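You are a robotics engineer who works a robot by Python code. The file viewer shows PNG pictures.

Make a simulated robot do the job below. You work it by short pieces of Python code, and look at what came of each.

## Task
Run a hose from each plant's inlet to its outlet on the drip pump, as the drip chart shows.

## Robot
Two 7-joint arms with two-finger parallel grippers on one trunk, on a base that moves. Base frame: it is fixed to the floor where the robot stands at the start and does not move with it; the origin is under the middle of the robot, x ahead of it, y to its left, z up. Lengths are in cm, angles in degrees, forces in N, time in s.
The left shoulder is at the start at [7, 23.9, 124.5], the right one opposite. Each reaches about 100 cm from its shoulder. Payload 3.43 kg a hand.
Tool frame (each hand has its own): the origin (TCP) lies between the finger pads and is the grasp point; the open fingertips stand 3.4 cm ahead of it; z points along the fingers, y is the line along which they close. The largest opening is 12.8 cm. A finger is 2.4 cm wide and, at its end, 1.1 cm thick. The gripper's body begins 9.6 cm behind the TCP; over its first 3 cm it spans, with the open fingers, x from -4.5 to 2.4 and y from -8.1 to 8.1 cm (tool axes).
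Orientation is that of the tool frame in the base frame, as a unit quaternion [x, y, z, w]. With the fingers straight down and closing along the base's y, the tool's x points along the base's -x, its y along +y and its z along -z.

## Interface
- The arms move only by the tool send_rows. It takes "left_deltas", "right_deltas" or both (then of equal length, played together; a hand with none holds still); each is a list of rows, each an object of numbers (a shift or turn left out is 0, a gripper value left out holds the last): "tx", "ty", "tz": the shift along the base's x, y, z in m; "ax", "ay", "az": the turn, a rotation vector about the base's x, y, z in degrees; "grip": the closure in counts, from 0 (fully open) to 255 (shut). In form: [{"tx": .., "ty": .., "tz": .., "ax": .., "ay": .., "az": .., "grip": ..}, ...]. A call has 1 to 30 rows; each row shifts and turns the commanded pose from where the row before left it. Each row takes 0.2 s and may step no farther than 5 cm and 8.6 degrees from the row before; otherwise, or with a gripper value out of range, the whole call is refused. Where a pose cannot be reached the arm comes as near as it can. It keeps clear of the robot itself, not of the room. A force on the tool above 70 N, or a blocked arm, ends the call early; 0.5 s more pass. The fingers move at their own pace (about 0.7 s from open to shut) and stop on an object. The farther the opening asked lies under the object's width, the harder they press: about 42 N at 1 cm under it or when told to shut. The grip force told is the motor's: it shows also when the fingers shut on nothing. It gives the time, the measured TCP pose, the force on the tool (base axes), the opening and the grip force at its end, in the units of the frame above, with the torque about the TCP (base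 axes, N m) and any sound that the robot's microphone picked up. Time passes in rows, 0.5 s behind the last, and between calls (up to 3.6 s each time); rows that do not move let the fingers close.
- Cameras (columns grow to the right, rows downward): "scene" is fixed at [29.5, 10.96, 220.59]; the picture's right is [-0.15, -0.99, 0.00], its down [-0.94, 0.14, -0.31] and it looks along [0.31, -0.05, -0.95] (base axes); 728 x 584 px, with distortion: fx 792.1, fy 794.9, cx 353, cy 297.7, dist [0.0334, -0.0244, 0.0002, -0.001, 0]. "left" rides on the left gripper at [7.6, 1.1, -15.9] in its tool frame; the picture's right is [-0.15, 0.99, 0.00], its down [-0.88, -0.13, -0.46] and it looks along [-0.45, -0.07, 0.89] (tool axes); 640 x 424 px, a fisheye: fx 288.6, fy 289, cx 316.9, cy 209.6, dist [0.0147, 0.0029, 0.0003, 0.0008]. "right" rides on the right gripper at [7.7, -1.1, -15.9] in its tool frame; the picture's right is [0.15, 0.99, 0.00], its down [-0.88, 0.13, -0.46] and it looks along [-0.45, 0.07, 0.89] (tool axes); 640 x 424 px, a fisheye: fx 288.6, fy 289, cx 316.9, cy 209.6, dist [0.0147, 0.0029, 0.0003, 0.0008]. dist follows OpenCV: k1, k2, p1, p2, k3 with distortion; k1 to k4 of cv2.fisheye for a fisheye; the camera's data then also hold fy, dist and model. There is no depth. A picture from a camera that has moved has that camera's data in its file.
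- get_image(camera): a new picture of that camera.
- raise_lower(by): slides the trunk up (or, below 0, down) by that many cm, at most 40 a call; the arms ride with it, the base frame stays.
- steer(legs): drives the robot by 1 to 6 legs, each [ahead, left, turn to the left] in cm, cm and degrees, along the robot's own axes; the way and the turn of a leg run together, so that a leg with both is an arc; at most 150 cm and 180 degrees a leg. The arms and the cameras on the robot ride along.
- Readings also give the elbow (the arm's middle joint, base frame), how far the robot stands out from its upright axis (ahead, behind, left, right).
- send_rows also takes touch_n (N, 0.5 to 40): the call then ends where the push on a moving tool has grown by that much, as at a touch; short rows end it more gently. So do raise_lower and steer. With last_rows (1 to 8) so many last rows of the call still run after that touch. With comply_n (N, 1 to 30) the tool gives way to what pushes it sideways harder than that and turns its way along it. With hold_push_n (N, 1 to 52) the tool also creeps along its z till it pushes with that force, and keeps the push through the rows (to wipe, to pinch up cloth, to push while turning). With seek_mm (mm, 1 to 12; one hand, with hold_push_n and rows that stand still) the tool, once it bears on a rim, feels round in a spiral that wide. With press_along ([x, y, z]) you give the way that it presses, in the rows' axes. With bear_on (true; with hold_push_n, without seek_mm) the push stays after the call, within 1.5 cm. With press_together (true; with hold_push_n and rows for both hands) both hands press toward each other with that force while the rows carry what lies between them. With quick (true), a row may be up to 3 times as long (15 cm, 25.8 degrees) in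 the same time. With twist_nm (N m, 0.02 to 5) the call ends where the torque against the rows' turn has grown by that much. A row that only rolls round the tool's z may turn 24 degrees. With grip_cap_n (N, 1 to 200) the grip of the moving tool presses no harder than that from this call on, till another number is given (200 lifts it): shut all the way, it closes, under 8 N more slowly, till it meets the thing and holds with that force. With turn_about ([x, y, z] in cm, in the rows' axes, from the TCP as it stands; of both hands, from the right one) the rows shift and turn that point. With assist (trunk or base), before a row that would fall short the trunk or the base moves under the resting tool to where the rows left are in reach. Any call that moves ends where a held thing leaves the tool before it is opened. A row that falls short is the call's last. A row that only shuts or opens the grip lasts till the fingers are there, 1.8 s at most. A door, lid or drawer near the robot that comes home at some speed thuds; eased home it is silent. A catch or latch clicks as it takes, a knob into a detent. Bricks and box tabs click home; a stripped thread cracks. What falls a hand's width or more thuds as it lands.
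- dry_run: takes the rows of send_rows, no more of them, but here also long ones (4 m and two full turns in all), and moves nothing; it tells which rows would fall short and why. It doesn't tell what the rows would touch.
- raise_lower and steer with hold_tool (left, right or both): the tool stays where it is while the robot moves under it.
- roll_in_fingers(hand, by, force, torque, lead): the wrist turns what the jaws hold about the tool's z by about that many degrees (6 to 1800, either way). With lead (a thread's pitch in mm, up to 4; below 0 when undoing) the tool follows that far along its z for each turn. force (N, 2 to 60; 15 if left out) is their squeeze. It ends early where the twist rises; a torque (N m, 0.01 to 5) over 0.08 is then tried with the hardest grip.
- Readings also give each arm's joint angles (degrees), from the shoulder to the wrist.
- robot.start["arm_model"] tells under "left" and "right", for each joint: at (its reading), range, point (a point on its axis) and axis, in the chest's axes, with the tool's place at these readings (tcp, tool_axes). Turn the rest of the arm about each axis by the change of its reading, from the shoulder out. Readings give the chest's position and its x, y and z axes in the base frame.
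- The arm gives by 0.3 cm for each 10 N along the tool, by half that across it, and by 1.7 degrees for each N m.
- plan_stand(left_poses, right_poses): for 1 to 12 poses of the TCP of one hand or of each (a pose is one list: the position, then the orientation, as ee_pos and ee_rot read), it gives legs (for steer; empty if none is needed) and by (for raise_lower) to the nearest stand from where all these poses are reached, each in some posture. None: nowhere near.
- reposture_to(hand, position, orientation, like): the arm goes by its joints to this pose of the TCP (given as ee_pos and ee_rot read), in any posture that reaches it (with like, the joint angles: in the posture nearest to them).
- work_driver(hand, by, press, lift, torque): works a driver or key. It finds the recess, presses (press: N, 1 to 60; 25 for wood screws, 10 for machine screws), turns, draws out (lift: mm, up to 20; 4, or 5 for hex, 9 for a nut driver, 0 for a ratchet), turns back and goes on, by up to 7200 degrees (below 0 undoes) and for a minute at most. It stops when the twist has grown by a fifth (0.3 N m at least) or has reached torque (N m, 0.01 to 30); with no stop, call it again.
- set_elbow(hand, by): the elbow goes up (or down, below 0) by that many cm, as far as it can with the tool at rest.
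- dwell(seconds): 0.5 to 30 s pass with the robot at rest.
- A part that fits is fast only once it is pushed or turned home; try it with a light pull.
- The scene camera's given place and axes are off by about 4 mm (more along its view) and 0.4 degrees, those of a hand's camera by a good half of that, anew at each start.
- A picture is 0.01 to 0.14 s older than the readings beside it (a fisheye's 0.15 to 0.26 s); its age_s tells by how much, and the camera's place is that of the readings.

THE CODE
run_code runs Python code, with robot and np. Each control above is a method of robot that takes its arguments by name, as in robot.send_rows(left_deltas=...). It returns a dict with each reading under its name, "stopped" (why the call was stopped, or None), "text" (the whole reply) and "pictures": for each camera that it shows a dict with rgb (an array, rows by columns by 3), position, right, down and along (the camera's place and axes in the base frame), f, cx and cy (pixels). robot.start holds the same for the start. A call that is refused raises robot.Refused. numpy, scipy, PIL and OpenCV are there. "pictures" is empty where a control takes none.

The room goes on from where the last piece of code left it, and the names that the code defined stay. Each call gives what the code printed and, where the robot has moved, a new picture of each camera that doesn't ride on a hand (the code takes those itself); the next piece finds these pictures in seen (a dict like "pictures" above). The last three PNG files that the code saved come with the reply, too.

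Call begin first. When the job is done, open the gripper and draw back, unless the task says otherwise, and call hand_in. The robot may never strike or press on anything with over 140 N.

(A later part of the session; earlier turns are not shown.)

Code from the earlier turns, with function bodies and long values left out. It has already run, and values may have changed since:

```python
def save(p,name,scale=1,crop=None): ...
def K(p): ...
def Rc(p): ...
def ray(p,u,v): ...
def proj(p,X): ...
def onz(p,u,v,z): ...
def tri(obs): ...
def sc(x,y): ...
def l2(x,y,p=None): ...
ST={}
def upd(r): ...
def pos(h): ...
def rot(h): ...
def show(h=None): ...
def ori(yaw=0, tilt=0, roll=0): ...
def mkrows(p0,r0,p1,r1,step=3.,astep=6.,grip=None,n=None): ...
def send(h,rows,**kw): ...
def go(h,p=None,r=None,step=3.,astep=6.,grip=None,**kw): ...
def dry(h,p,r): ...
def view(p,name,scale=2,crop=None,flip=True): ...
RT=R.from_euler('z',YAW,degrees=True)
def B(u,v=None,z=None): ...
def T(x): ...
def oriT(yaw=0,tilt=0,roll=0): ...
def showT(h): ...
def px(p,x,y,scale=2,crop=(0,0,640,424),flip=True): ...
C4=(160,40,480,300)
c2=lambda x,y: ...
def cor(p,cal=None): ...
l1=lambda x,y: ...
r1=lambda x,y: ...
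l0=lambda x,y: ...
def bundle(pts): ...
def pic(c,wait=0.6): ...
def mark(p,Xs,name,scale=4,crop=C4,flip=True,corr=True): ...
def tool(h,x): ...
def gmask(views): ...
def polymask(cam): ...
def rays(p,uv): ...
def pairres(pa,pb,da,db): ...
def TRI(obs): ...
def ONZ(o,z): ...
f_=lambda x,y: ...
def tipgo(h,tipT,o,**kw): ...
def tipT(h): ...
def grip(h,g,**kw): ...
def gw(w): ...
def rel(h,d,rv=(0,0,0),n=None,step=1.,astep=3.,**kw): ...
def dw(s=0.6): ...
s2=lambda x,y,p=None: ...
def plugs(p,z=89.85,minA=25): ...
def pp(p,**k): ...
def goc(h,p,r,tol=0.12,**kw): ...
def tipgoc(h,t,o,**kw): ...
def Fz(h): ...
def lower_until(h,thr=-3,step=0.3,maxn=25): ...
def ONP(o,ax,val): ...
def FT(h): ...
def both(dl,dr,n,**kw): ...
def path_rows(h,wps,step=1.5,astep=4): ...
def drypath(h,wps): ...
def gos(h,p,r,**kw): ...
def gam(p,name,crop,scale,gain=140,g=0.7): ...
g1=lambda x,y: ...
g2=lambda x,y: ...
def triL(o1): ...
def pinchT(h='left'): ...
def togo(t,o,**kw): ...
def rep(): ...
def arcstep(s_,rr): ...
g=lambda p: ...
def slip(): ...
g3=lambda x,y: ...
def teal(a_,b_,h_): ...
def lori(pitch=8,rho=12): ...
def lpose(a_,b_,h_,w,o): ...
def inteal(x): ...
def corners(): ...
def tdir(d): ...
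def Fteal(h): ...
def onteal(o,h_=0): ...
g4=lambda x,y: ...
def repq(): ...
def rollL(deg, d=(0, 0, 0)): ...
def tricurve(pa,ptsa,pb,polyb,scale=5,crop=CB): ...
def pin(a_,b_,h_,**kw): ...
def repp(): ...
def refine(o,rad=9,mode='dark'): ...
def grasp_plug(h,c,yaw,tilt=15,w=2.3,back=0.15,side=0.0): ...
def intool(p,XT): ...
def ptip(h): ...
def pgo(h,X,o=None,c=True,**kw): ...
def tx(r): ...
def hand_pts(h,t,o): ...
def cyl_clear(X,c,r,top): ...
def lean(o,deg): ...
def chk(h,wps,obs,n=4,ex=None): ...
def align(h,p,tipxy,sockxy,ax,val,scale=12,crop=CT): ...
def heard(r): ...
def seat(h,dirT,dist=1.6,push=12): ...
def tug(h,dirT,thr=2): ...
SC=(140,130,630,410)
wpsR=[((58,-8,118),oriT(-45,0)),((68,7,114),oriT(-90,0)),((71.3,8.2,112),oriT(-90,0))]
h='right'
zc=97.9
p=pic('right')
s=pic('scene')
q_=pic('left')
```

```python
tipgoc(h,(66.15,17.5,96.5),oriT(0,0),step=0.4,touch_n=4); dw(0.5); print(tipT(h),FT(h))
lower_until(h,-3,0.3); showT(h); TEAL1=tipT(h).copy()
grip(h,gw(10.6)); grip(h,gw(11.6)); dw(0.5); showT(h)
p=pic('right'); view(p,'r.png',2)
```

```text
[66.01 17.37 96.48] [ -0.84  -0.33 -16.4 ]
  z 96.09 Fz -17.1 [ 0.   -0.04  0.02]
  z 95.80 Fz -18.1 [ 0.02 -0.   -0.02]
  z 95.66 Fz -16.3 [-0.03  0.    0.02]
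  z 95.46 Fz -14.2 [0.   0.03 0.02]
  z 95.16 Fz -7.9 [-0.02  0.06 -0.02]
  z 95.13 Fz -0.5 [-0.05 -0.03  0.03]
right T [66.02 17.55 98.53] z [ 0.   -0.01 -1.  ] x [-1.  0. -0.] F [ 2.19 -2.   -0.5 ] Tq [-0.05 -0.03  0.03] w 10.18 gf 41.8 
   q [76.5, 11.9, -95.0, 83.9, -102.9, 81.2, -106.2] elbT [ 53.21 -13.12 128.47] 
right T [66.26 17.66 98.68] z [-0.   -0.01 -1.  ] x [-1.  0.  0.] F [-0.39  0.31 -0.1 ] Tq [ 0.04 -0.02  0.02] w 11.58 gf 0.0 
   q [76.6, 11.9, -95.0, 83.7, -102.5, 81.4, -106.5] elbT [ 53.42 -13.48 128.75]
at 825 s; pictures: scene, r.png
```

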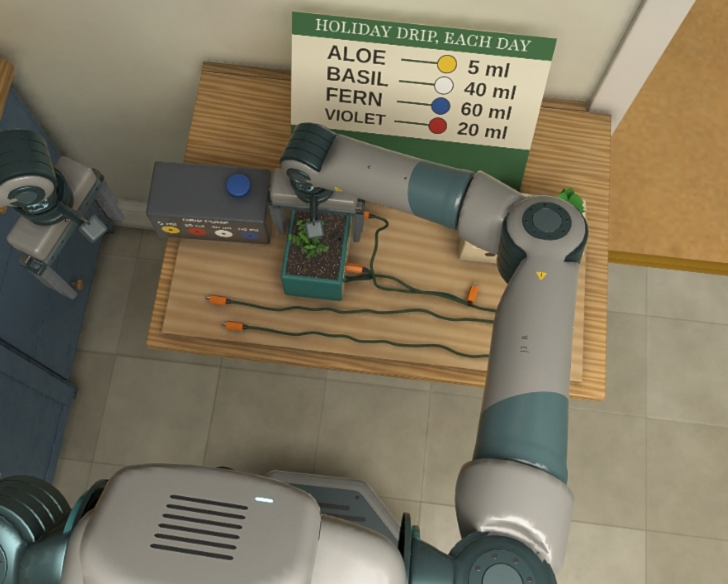

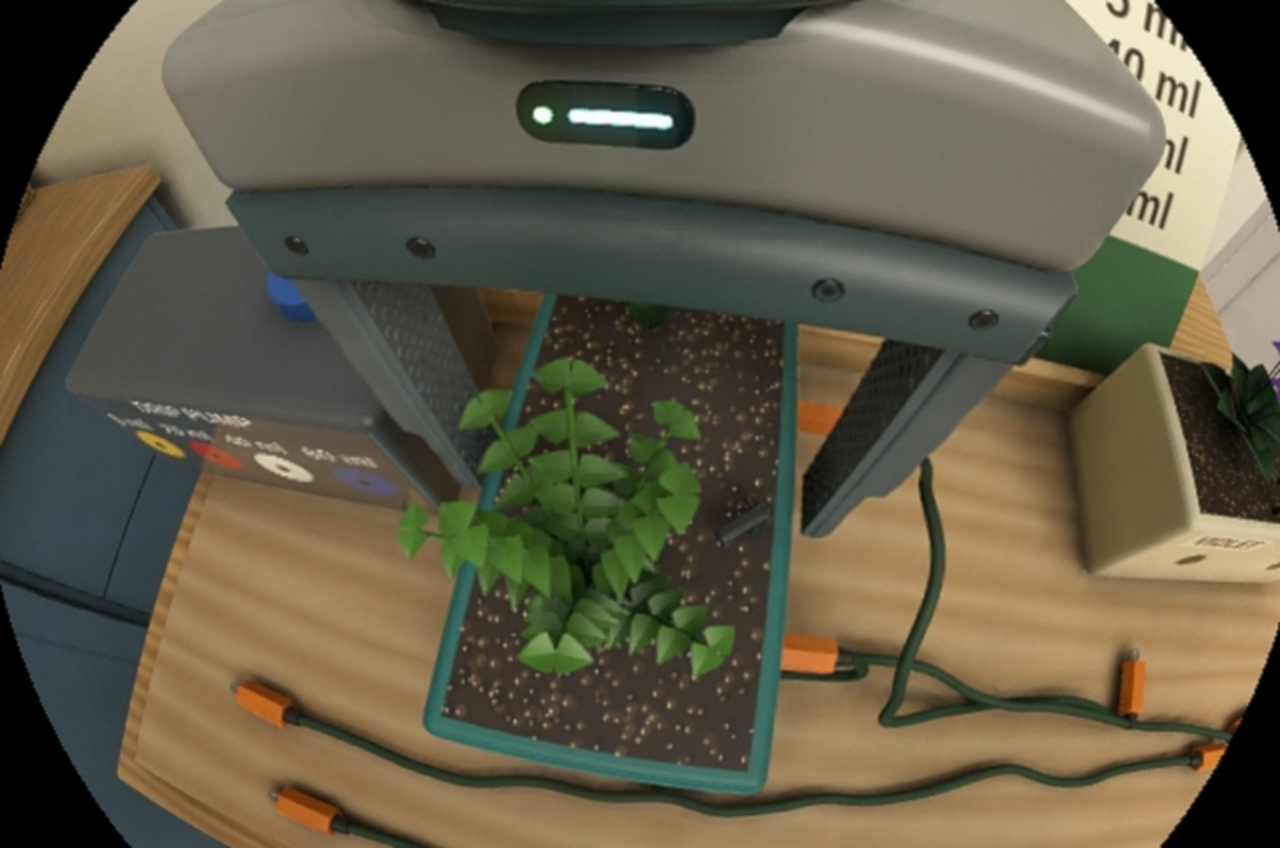

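```python
rel(h,(0,0,17),step=1.0,touch_n=4); dw(0.5); print(tipT(h))
R_a=pic('right')
tipgo(h,(58,0,112),oriT(-30,0),step=2,astep=5,grip=gw(5))
tipgo(h,(56,-12,100),oriT(-45,0),step=2,astep=5); dw(0.5); showT(h)
p=pic('right'); view(p,'r.png',2); pp(p)
s=pic('scene'); save(s,'s.png',3,SC)
```

```text
[ 66.23  17.62 111.47]
right T [ 56.31 -11.77 103.37] z [-0.  0. -1.] x [-0.71  0.71  0.  ] F [-0.22  0.04 -0.6 ] Tq [ 0.01 -0.02  0.  ] w 4.99 gf 0.1 
   q [76.0, 54.3, -91.0, 117.9, -103.1, 82.9, -70.5] elbT [ 38.84 -40.89 131.82] 
{'c': array([62.51, 14.1 , 89.85]), 'ang': np.float64(78.1), 'size': array([3.47, 1.6 ]), 'A': 287, 'px': array([527.61,  73.83])}
{'c': array([ 49.26, -20.88,  89.85]), 'ang': np.float64(90.2), 'size': array([2.79, 1.45]), 'A': 298, 'px': array([211.73, 146.84])}
{'c': array([73.74, 13.72, 89.85]), 'ang': np.float64(79.3), 'size': array([3.43, 1.81]), 'A': 223, 'px': array([550.57, 152.81])}
{'c': array([59.79, -9.73, 89.85]), 'ang': np.float64(167.4), 'size': array([2.66, 1.42]), 'A': 310, 'px': array([351.11, 161.44])}
{'c': array([ 54.67, -18.01,  89.85]), 'ang': np.float64(106.4), 'size': array([1.49, 0.61]), 'A': 66, 'px': array([261.92, 168.55])}
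at 840 s; pictures: scene, r.png, s.png
```

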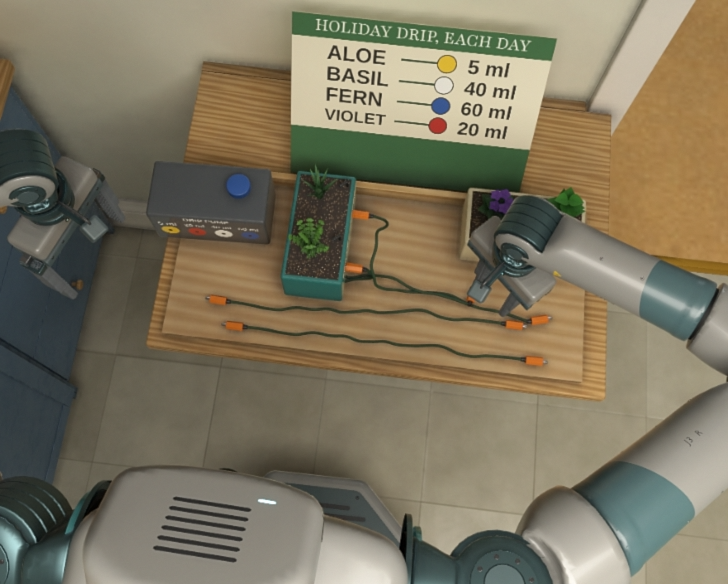

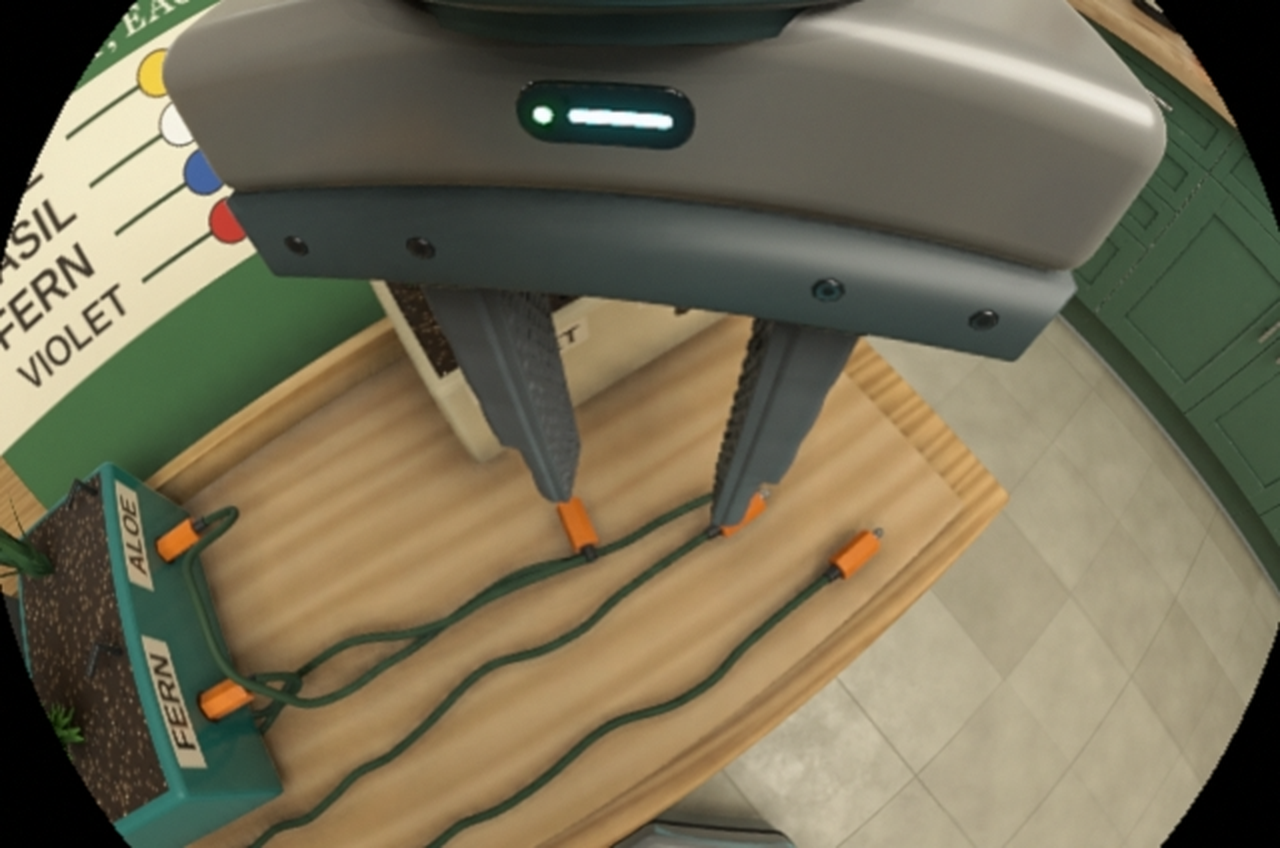

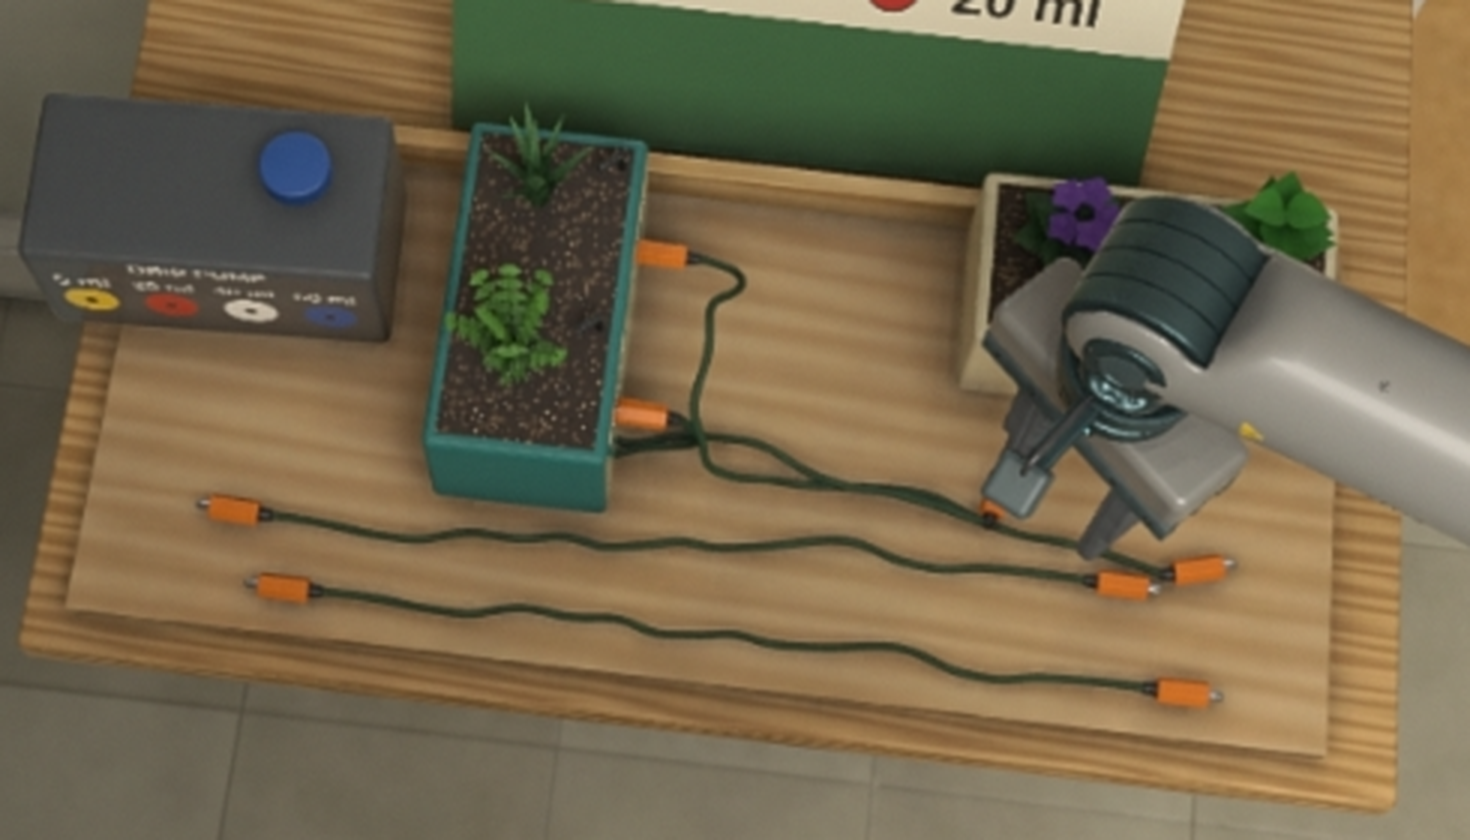

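```python
for a,b in [((67,137),(401,60)),((91,186),(398,81)),((116,234),(398,102)),((143,281),(399,122))]:
    print(TRI([px(p,*a),(s,b[0],b[1])]))
print('cream bottom corner',ONZ(px(p,487,462),89.2))
for xy in [(987,175),(975,325),(962,388)]: print(ONZ(px(s,*xy,3,SC,False),97.2 if xy[1]<350 else 89.2))
print('teal'); 
for xy,z in [((473,124),97.3),((648,141),97.3),((424,440),98.1),((612,455),98.1)]: print(ONZ(px(s,*xy,3,SC,False),z))
view(R_a,'r.png',2)
```

```text
(array([ 91.7 ,   6.65, 109.17]), [0.04, 0.04])
(array([ 89.97,   6.76, 105.82]), [0.07, 0.07])
(array([ 87.81,   6.53, 102.8 ]), [0.09, 0.09])
(array([85.57,  6.17, 99.96]), [0.3, 0.3])
cream bottom corner [66.21 -7.53 89.2 ]
[76.11 -7.07 97.2 ]
[66.88 -7.01 97.2 ]
[66.19 -7.4  89.2 ]
teal
[75.96 22.43 97.3 ]
[76.03 12.36 97.3 ]
[56.44 22.51 98.1 ]
[56.73 12.23 98.1 ]
at 840 s; pictures: r.png
```

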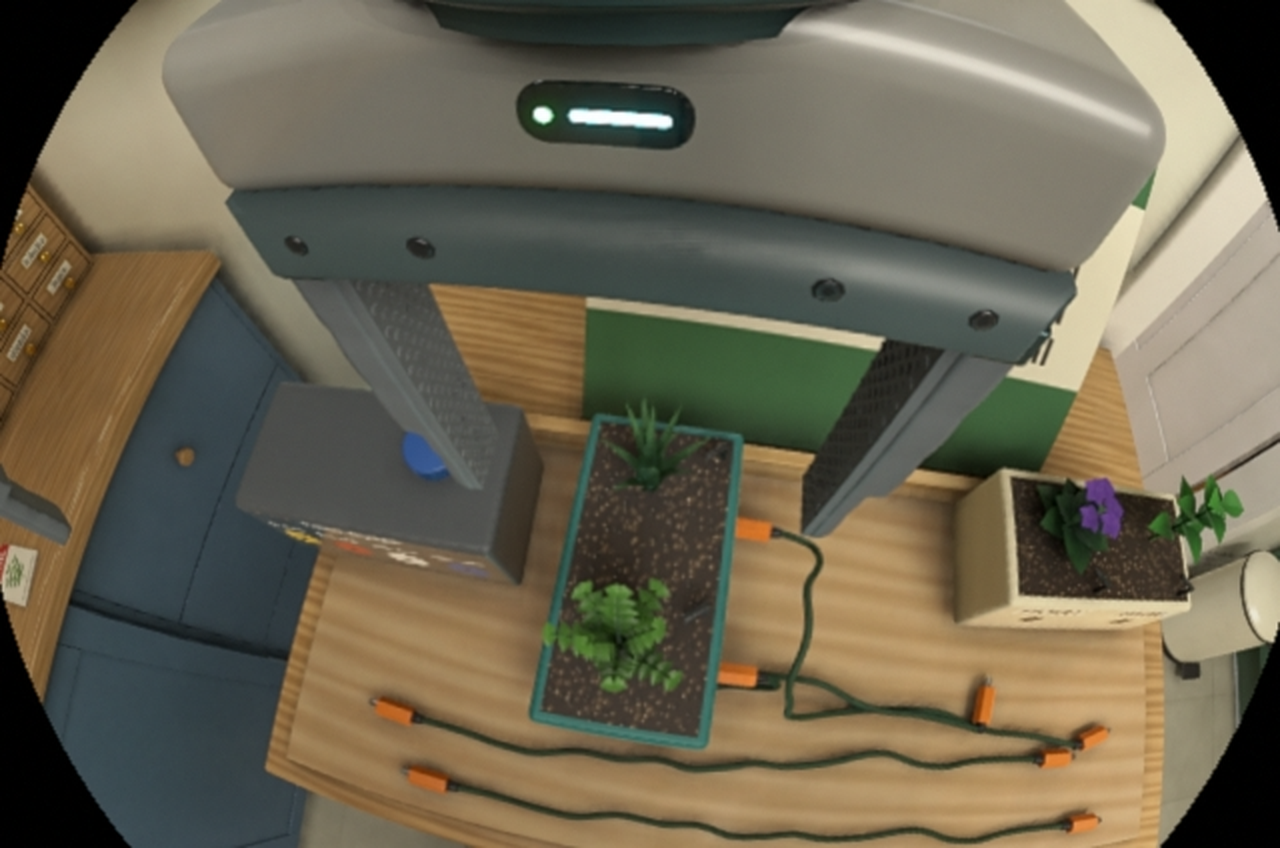

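```python
tipgo(h,(56.3,-21,95),oriT(-74,0),step=1.5,astep=4,grip=gw(4)); dw(0.5); showT(h)
p=pic('right'); view(p,'r.png',4,C4); pp(p)
```

```text
right T [ 56.11 -21.29  98.36] z [ 0. -0. -1.] x [-0.27  0.96 -0.  ] F [ 0.61 -0.35  0.1 ] Tq [-0.02  0.05  0.01] w 4.01 gf 0.0 
   q [70.1, 63.1, -91.2, 112.0, -106.1, 75.9, -54.7] elbT [ 32.82 -44.57 130.87] 
{'c': array([59.92, -9.9 , 89.85]), 'ang': np.float64(167.0), 'size': array([2.81, 1.41]), 'A': 512, 'px': array([412.15,  64.11])}
{'c': array([ 55.13, -17.34,  89.85]), 'ang': np.float64(88.9), 'size': array([2.77, 1.28]), 'A': 486, 'px': array([324.09, 115.33])}
{'c': array([ 49.36, -21.14,  89.85]), 'ang': np.float64(92.4), 'size': array([2.61, 1.45]), 'A': 433, 'px': array([245.81, 129.23])}
{'c': array([ 56.59, -21.61,  89.85]), 'ang': np.float64(104.0), 'size': array([2.83, 1.39]), 'A': 462, 'px': array([318.74, 165.09])}
at 844 s; pictures: scene, r.png
```

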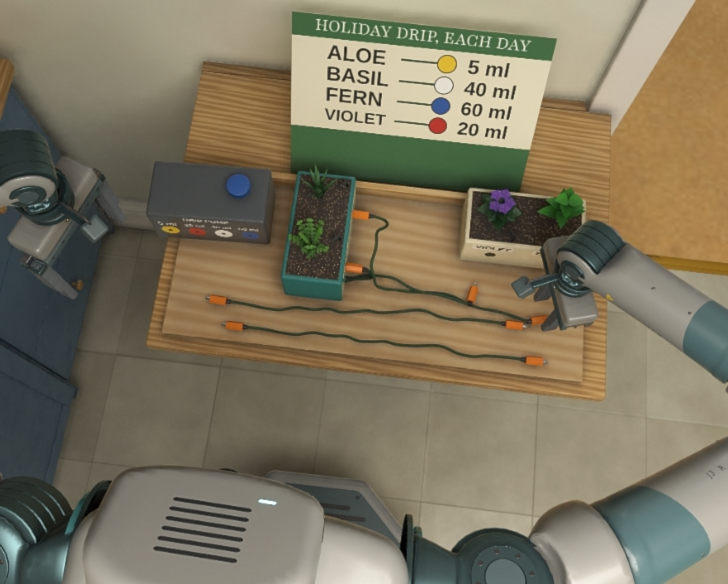

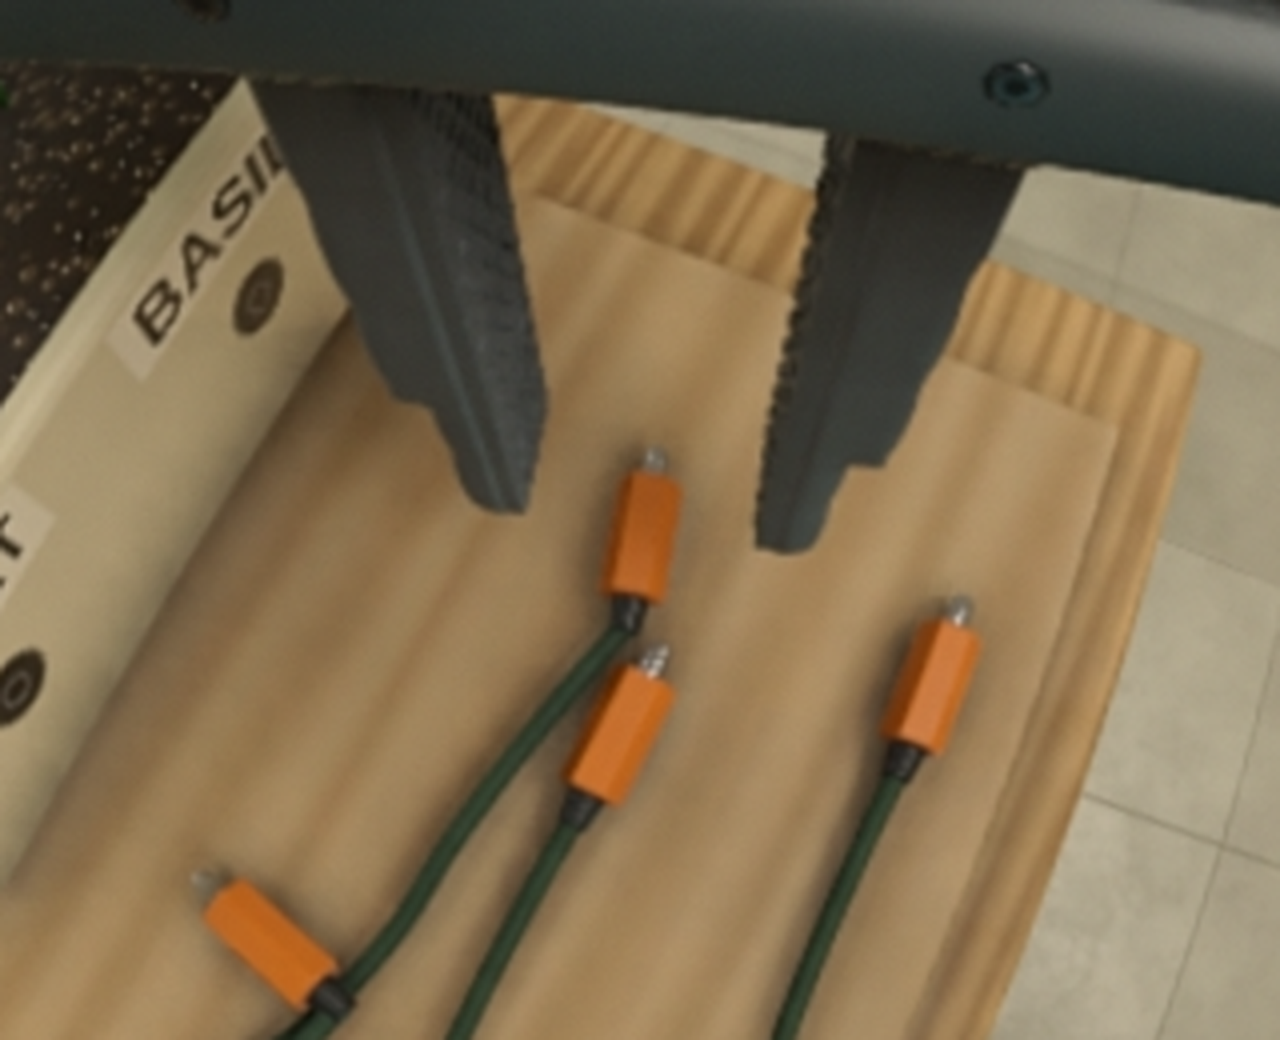

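```python
ok=grasp_plug(h,(56.55,-21.6),-76,tilt=0,w=2.3,back=0.0); print(ok)
wps=[((56.5,-21.6,92),oriT(-76,0)),((48,-16,92.5),oriT(-110,0)),((43,-4,94),oriT(-150,0)),((43,12,95),oriT(-195,0)),((50,26,94),oriT(-235,0)),((58,36,92),oriT(-250,0)),((58,36,89.5),oriT(-250,0))]
print(drypath(h,wps))
```

```text
at [ 56.65 -21.6   89.23] want [ 56.55 -21.6 ] 89.33
w 1.33 F [0.86 0.65 2.9 ]
True
every row is in reach
at 850 s; pictures: scene
```

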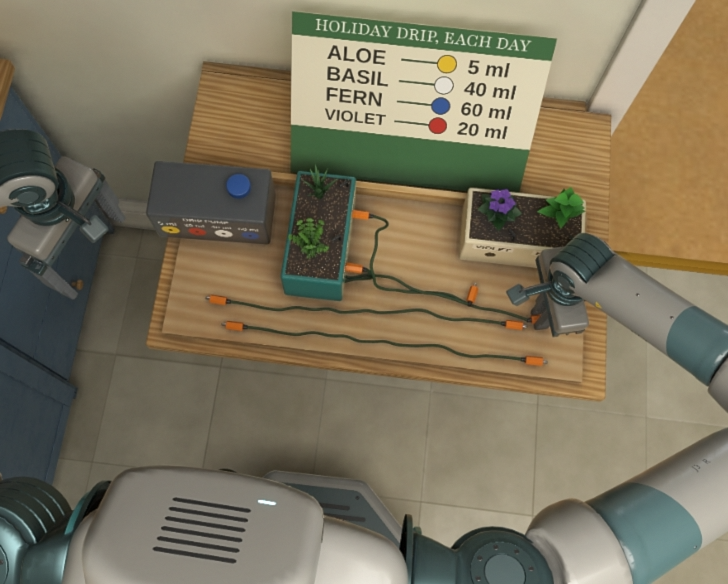

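```python
print(gos('left',B(48,60,118),oriT(30,0),step=2.5,astep=6)); showT('left')
def runwp(h,wps,step=1.0,astep=4,fmax=4):
    for t,o in wps:
        tipgo(h,t,o,step=step,astep=astep); dw(0.5); print(tipT(h),FT(h),ST[h+'_width'])
        if np.linalg.norm(FT(h))>fmax or ST['stopped']: print('halt'); return False
    return True
runwp(h,wps[:3])
s=pic('scene'); save(s,'s.png',3,SC)
p=pic('right'); view(p,'r.png',2)
```

```text
go err 0.43 0.3
True
left T [ 48.21  59.63 117.94] z [ 0.  0. -1.] x [-0.87 -0.5  -0.  ] F [-0.5  0.7  0.1] Tq [-0.02  0.    0.  ] w 12.01 gf 0.2 
   q [115.5, 79.2, -113.5, 126.7, -85.7, 88.3, -103.8] elbT [ 22.49  81.96 142.46] 
[ 56.47 -21.7   91.83] [ 0.06  0.53 -0.5 ] 1.33
[ 47.88 -15.89  92.66] [0.23 0.68 0.3 ] 1.33
[42.93 -4.22 93.79] [0.14 0.24 0.3 ] 1.33
at 862 s; pictures: scene, s.png, r.png
```

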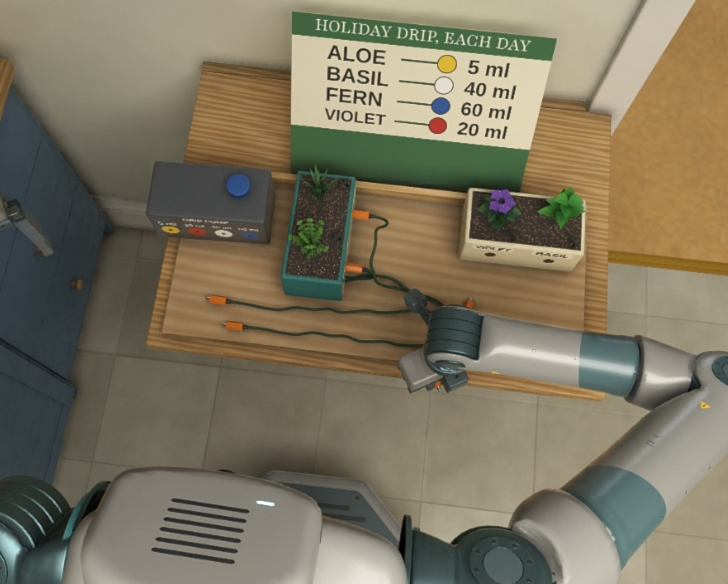

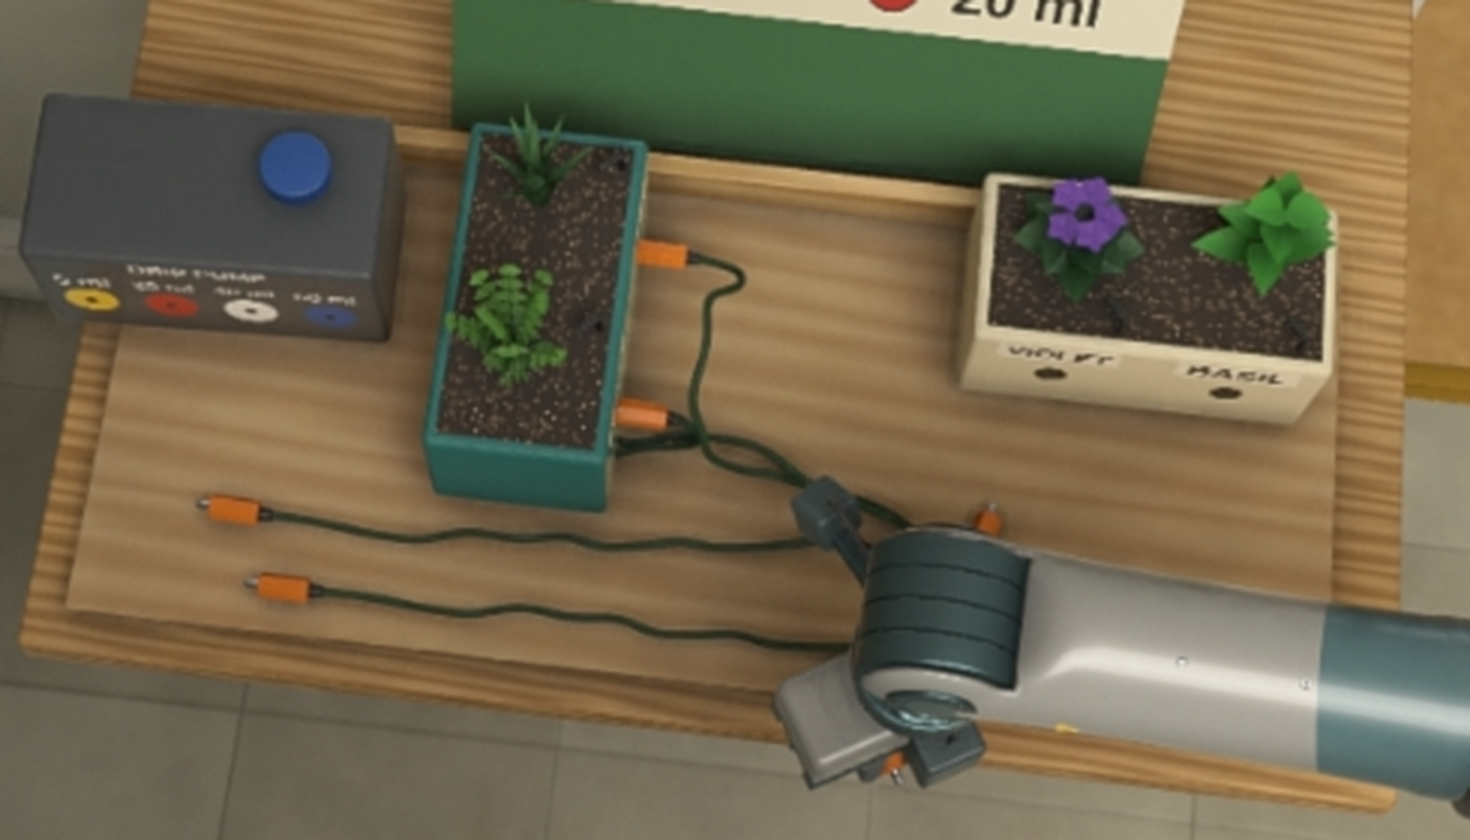

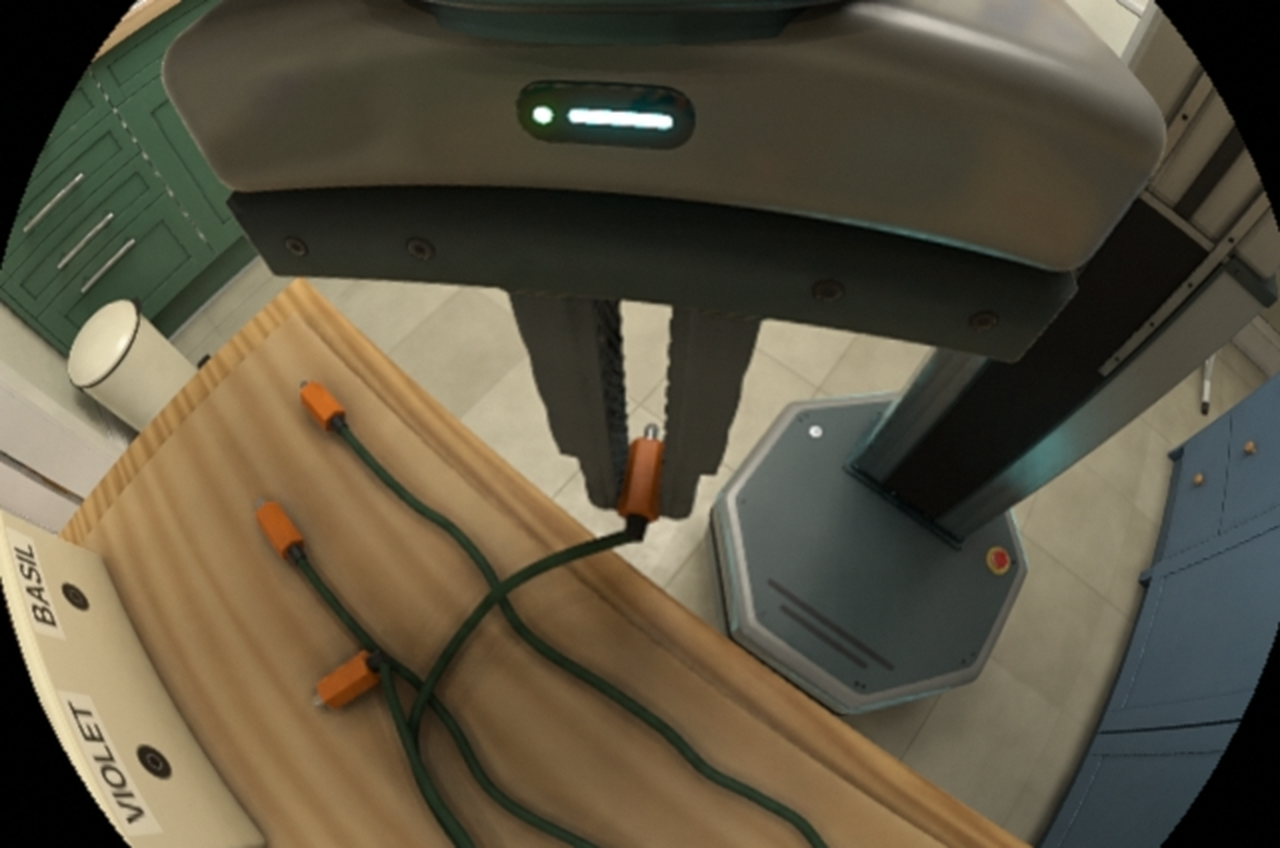

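```python
runwp(h,wps[3:5])
s=pic('scene'); save(s,'s.png',3,SC)
p=pic('right'); view(p,'r.png',2); showT(h)
```

```text
[43.1  12.09 94.93] [-0.62 -0.37  0.2 ] 1.33
[49.99 26.05 94.04] [ 0.66 -0.13 -0.4 ] 1.33
right T [50.   26.03 97.44] z [-0.  0. -1.] x [ 0.57 -0.82 -0.  ] F [ 0.97 -0.15 -0.3 ] Tq [ 0.01 -0.03 -0.03] w 1.33 gf 42.1 
   q [58.3, 4.5, -82.2, 102.5, -120.4, 100.4, 148.0] elbT [ 48.68  -7.78 116.5 ]
at 872 s; pictures: scene, s.png, r.png
```

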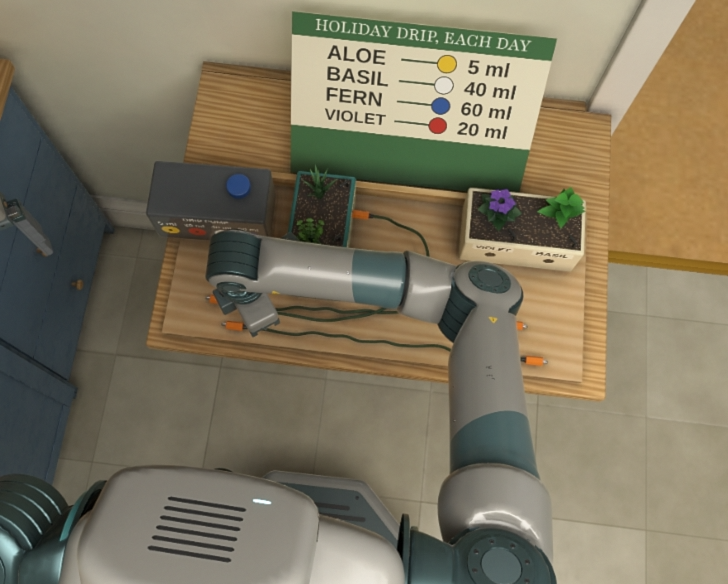

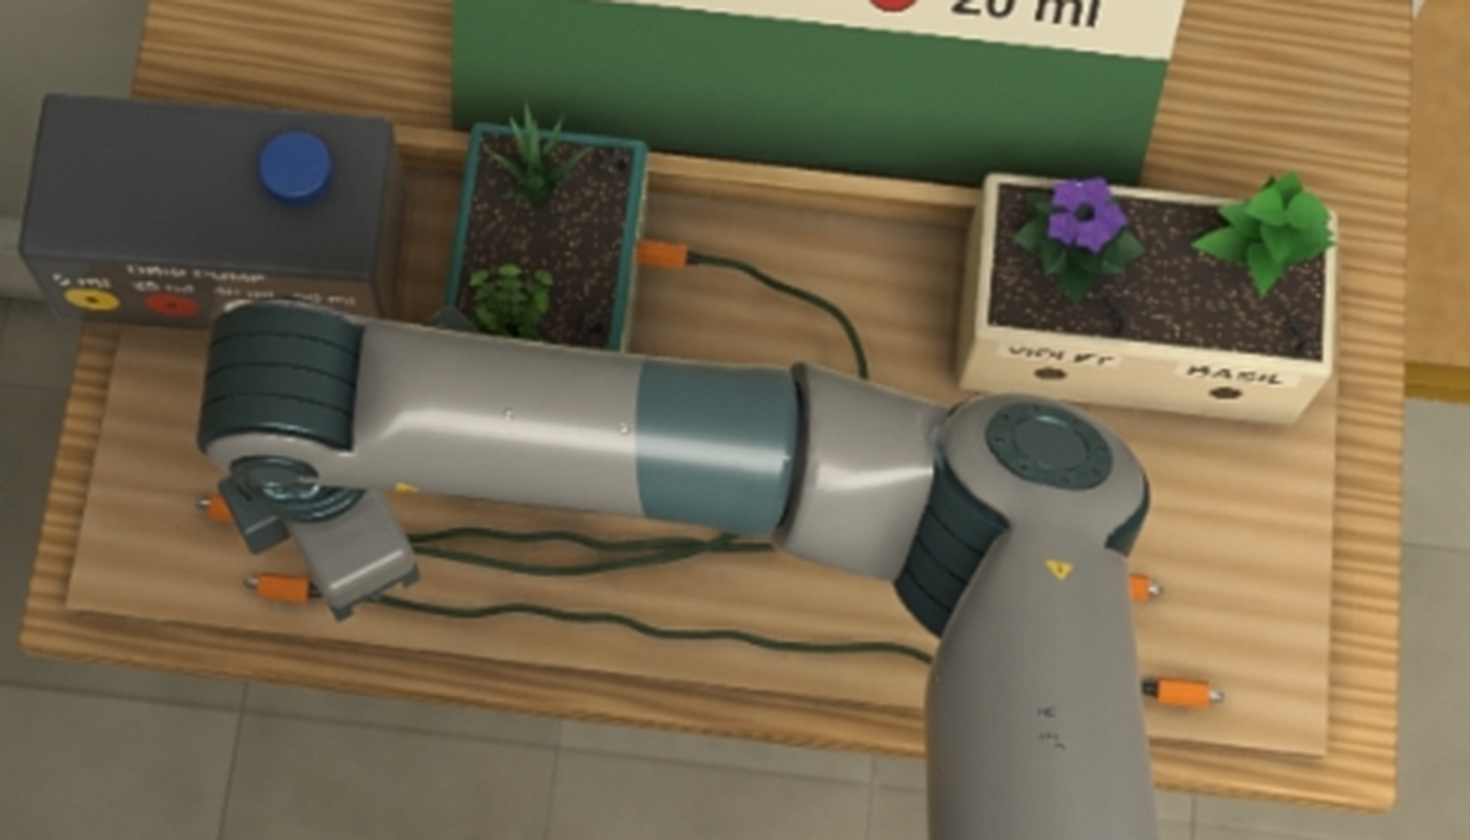

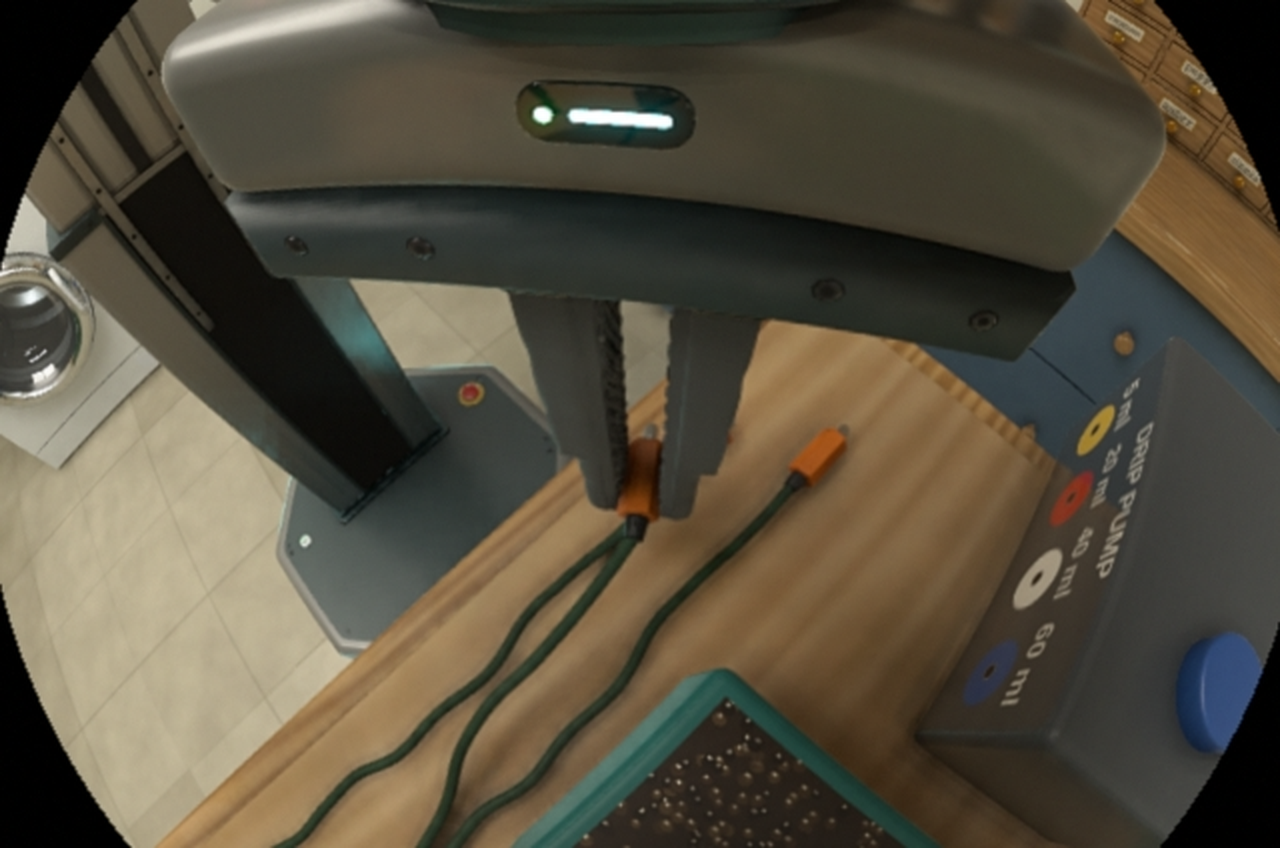

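```python
r=upd(robot.set_elbow(hand='right',by=22)); tx(r); showT(h)
s=pic('scene'); save(s,'s.png',3,SC)
```

```text
time_s: 874.4
right T [50.02 26.04 97.45] z [-0.    0.01 -1.  ] x [ 0.57 -0.82 -0.01] F [-0.01 -0.73 -0.1 ] Tq [ 0.01 -0.01 -0.04] w 1.33 gf 41.7 
   q [92.1, -2.8, -121.1, 102.4, -95.3, 58.8, 161.2] elbT [ 54.41  -2.72 138.78]
at 875 s; pictures: scene, s.png
```

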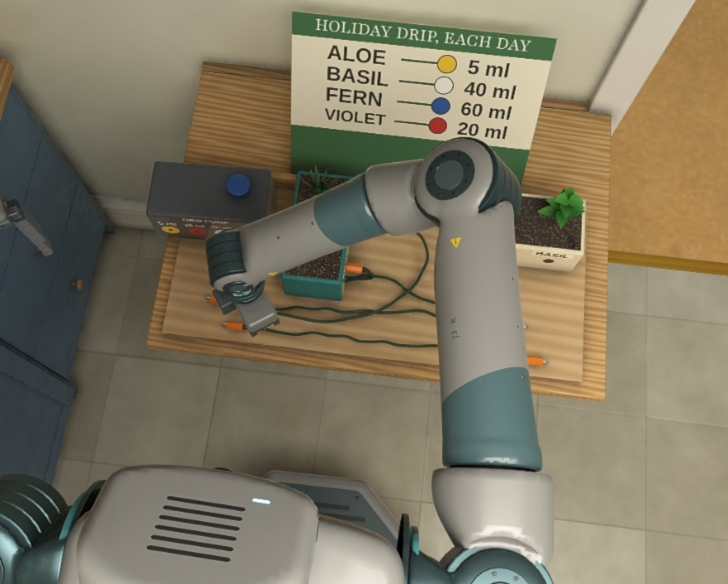

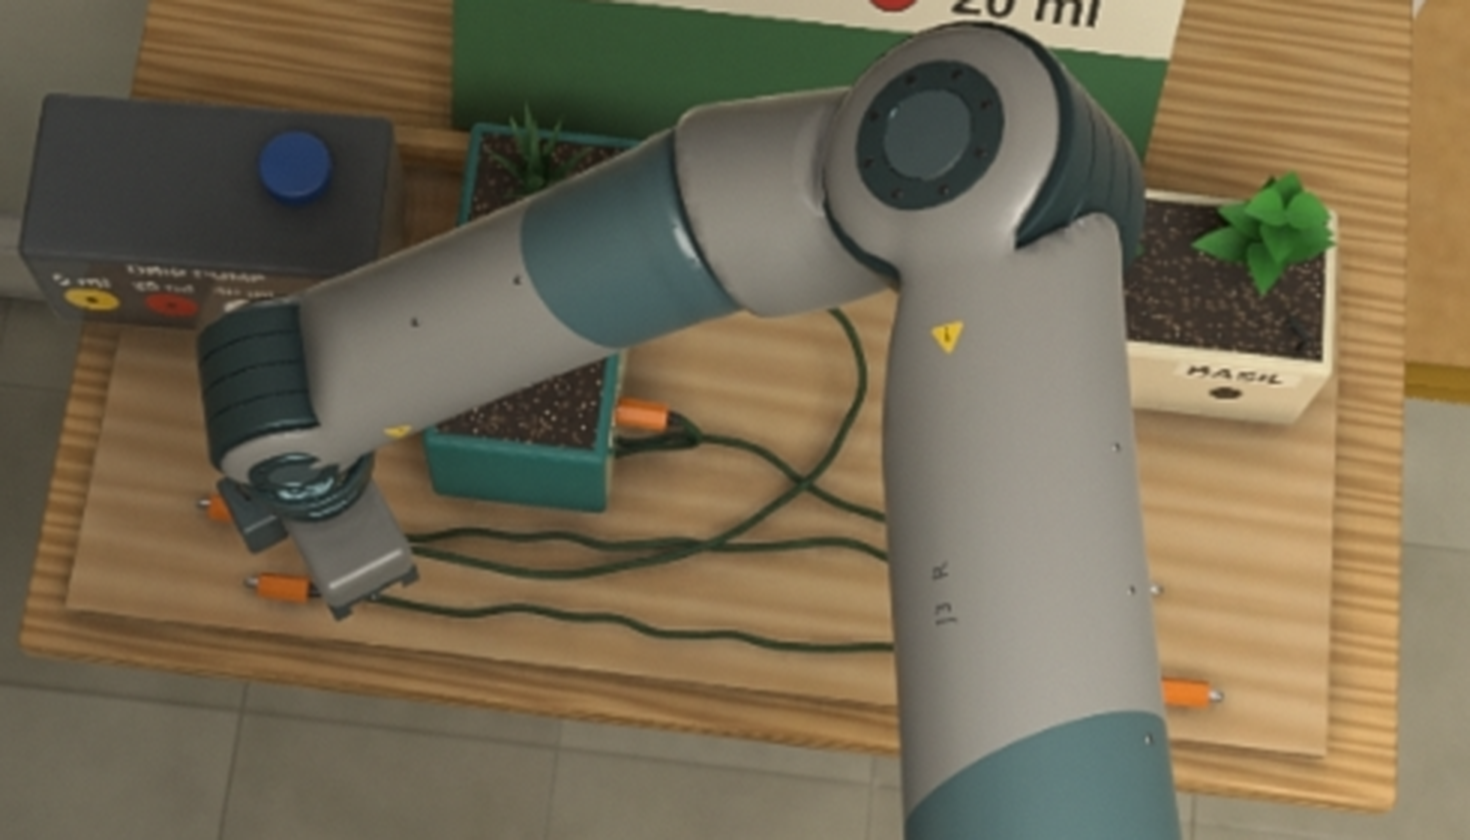

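```python
w2=[((55,32,93),oriT(-235,0)),((57.5,36,92),oriT(-235,0))]
print(drypath(h,w2))
runwp(h,w2,0.7)
s=pic('scene'); save(s,'s.png',3,SC); showT(h)
p=pic('right'); view(p,'r.png',2)
```

```text
every row is in reach
[55.04 31.91 92.82] [-0.28  0.65 -0.1 ] 1.33
[57.57 36.09 91.96] [-0.13 -1.07 -0.9 ] 1.33
right T [57.56 36.08 95.36] z [ 0.  0. -1.] x [ 0.57 -0.82  0.  ] F [ 0.53 -1.2  -0.4 ] Tq [-0.02  0.03  0.02] w 1.33 gf 42.2 
   q [85.3, -14.3, -117.4, 72.7, -86.9, 63.4, 142.7] elbT [ 52.19   5.89 134.04]
at 882 s; pictures: scene, s.png, r.png
```

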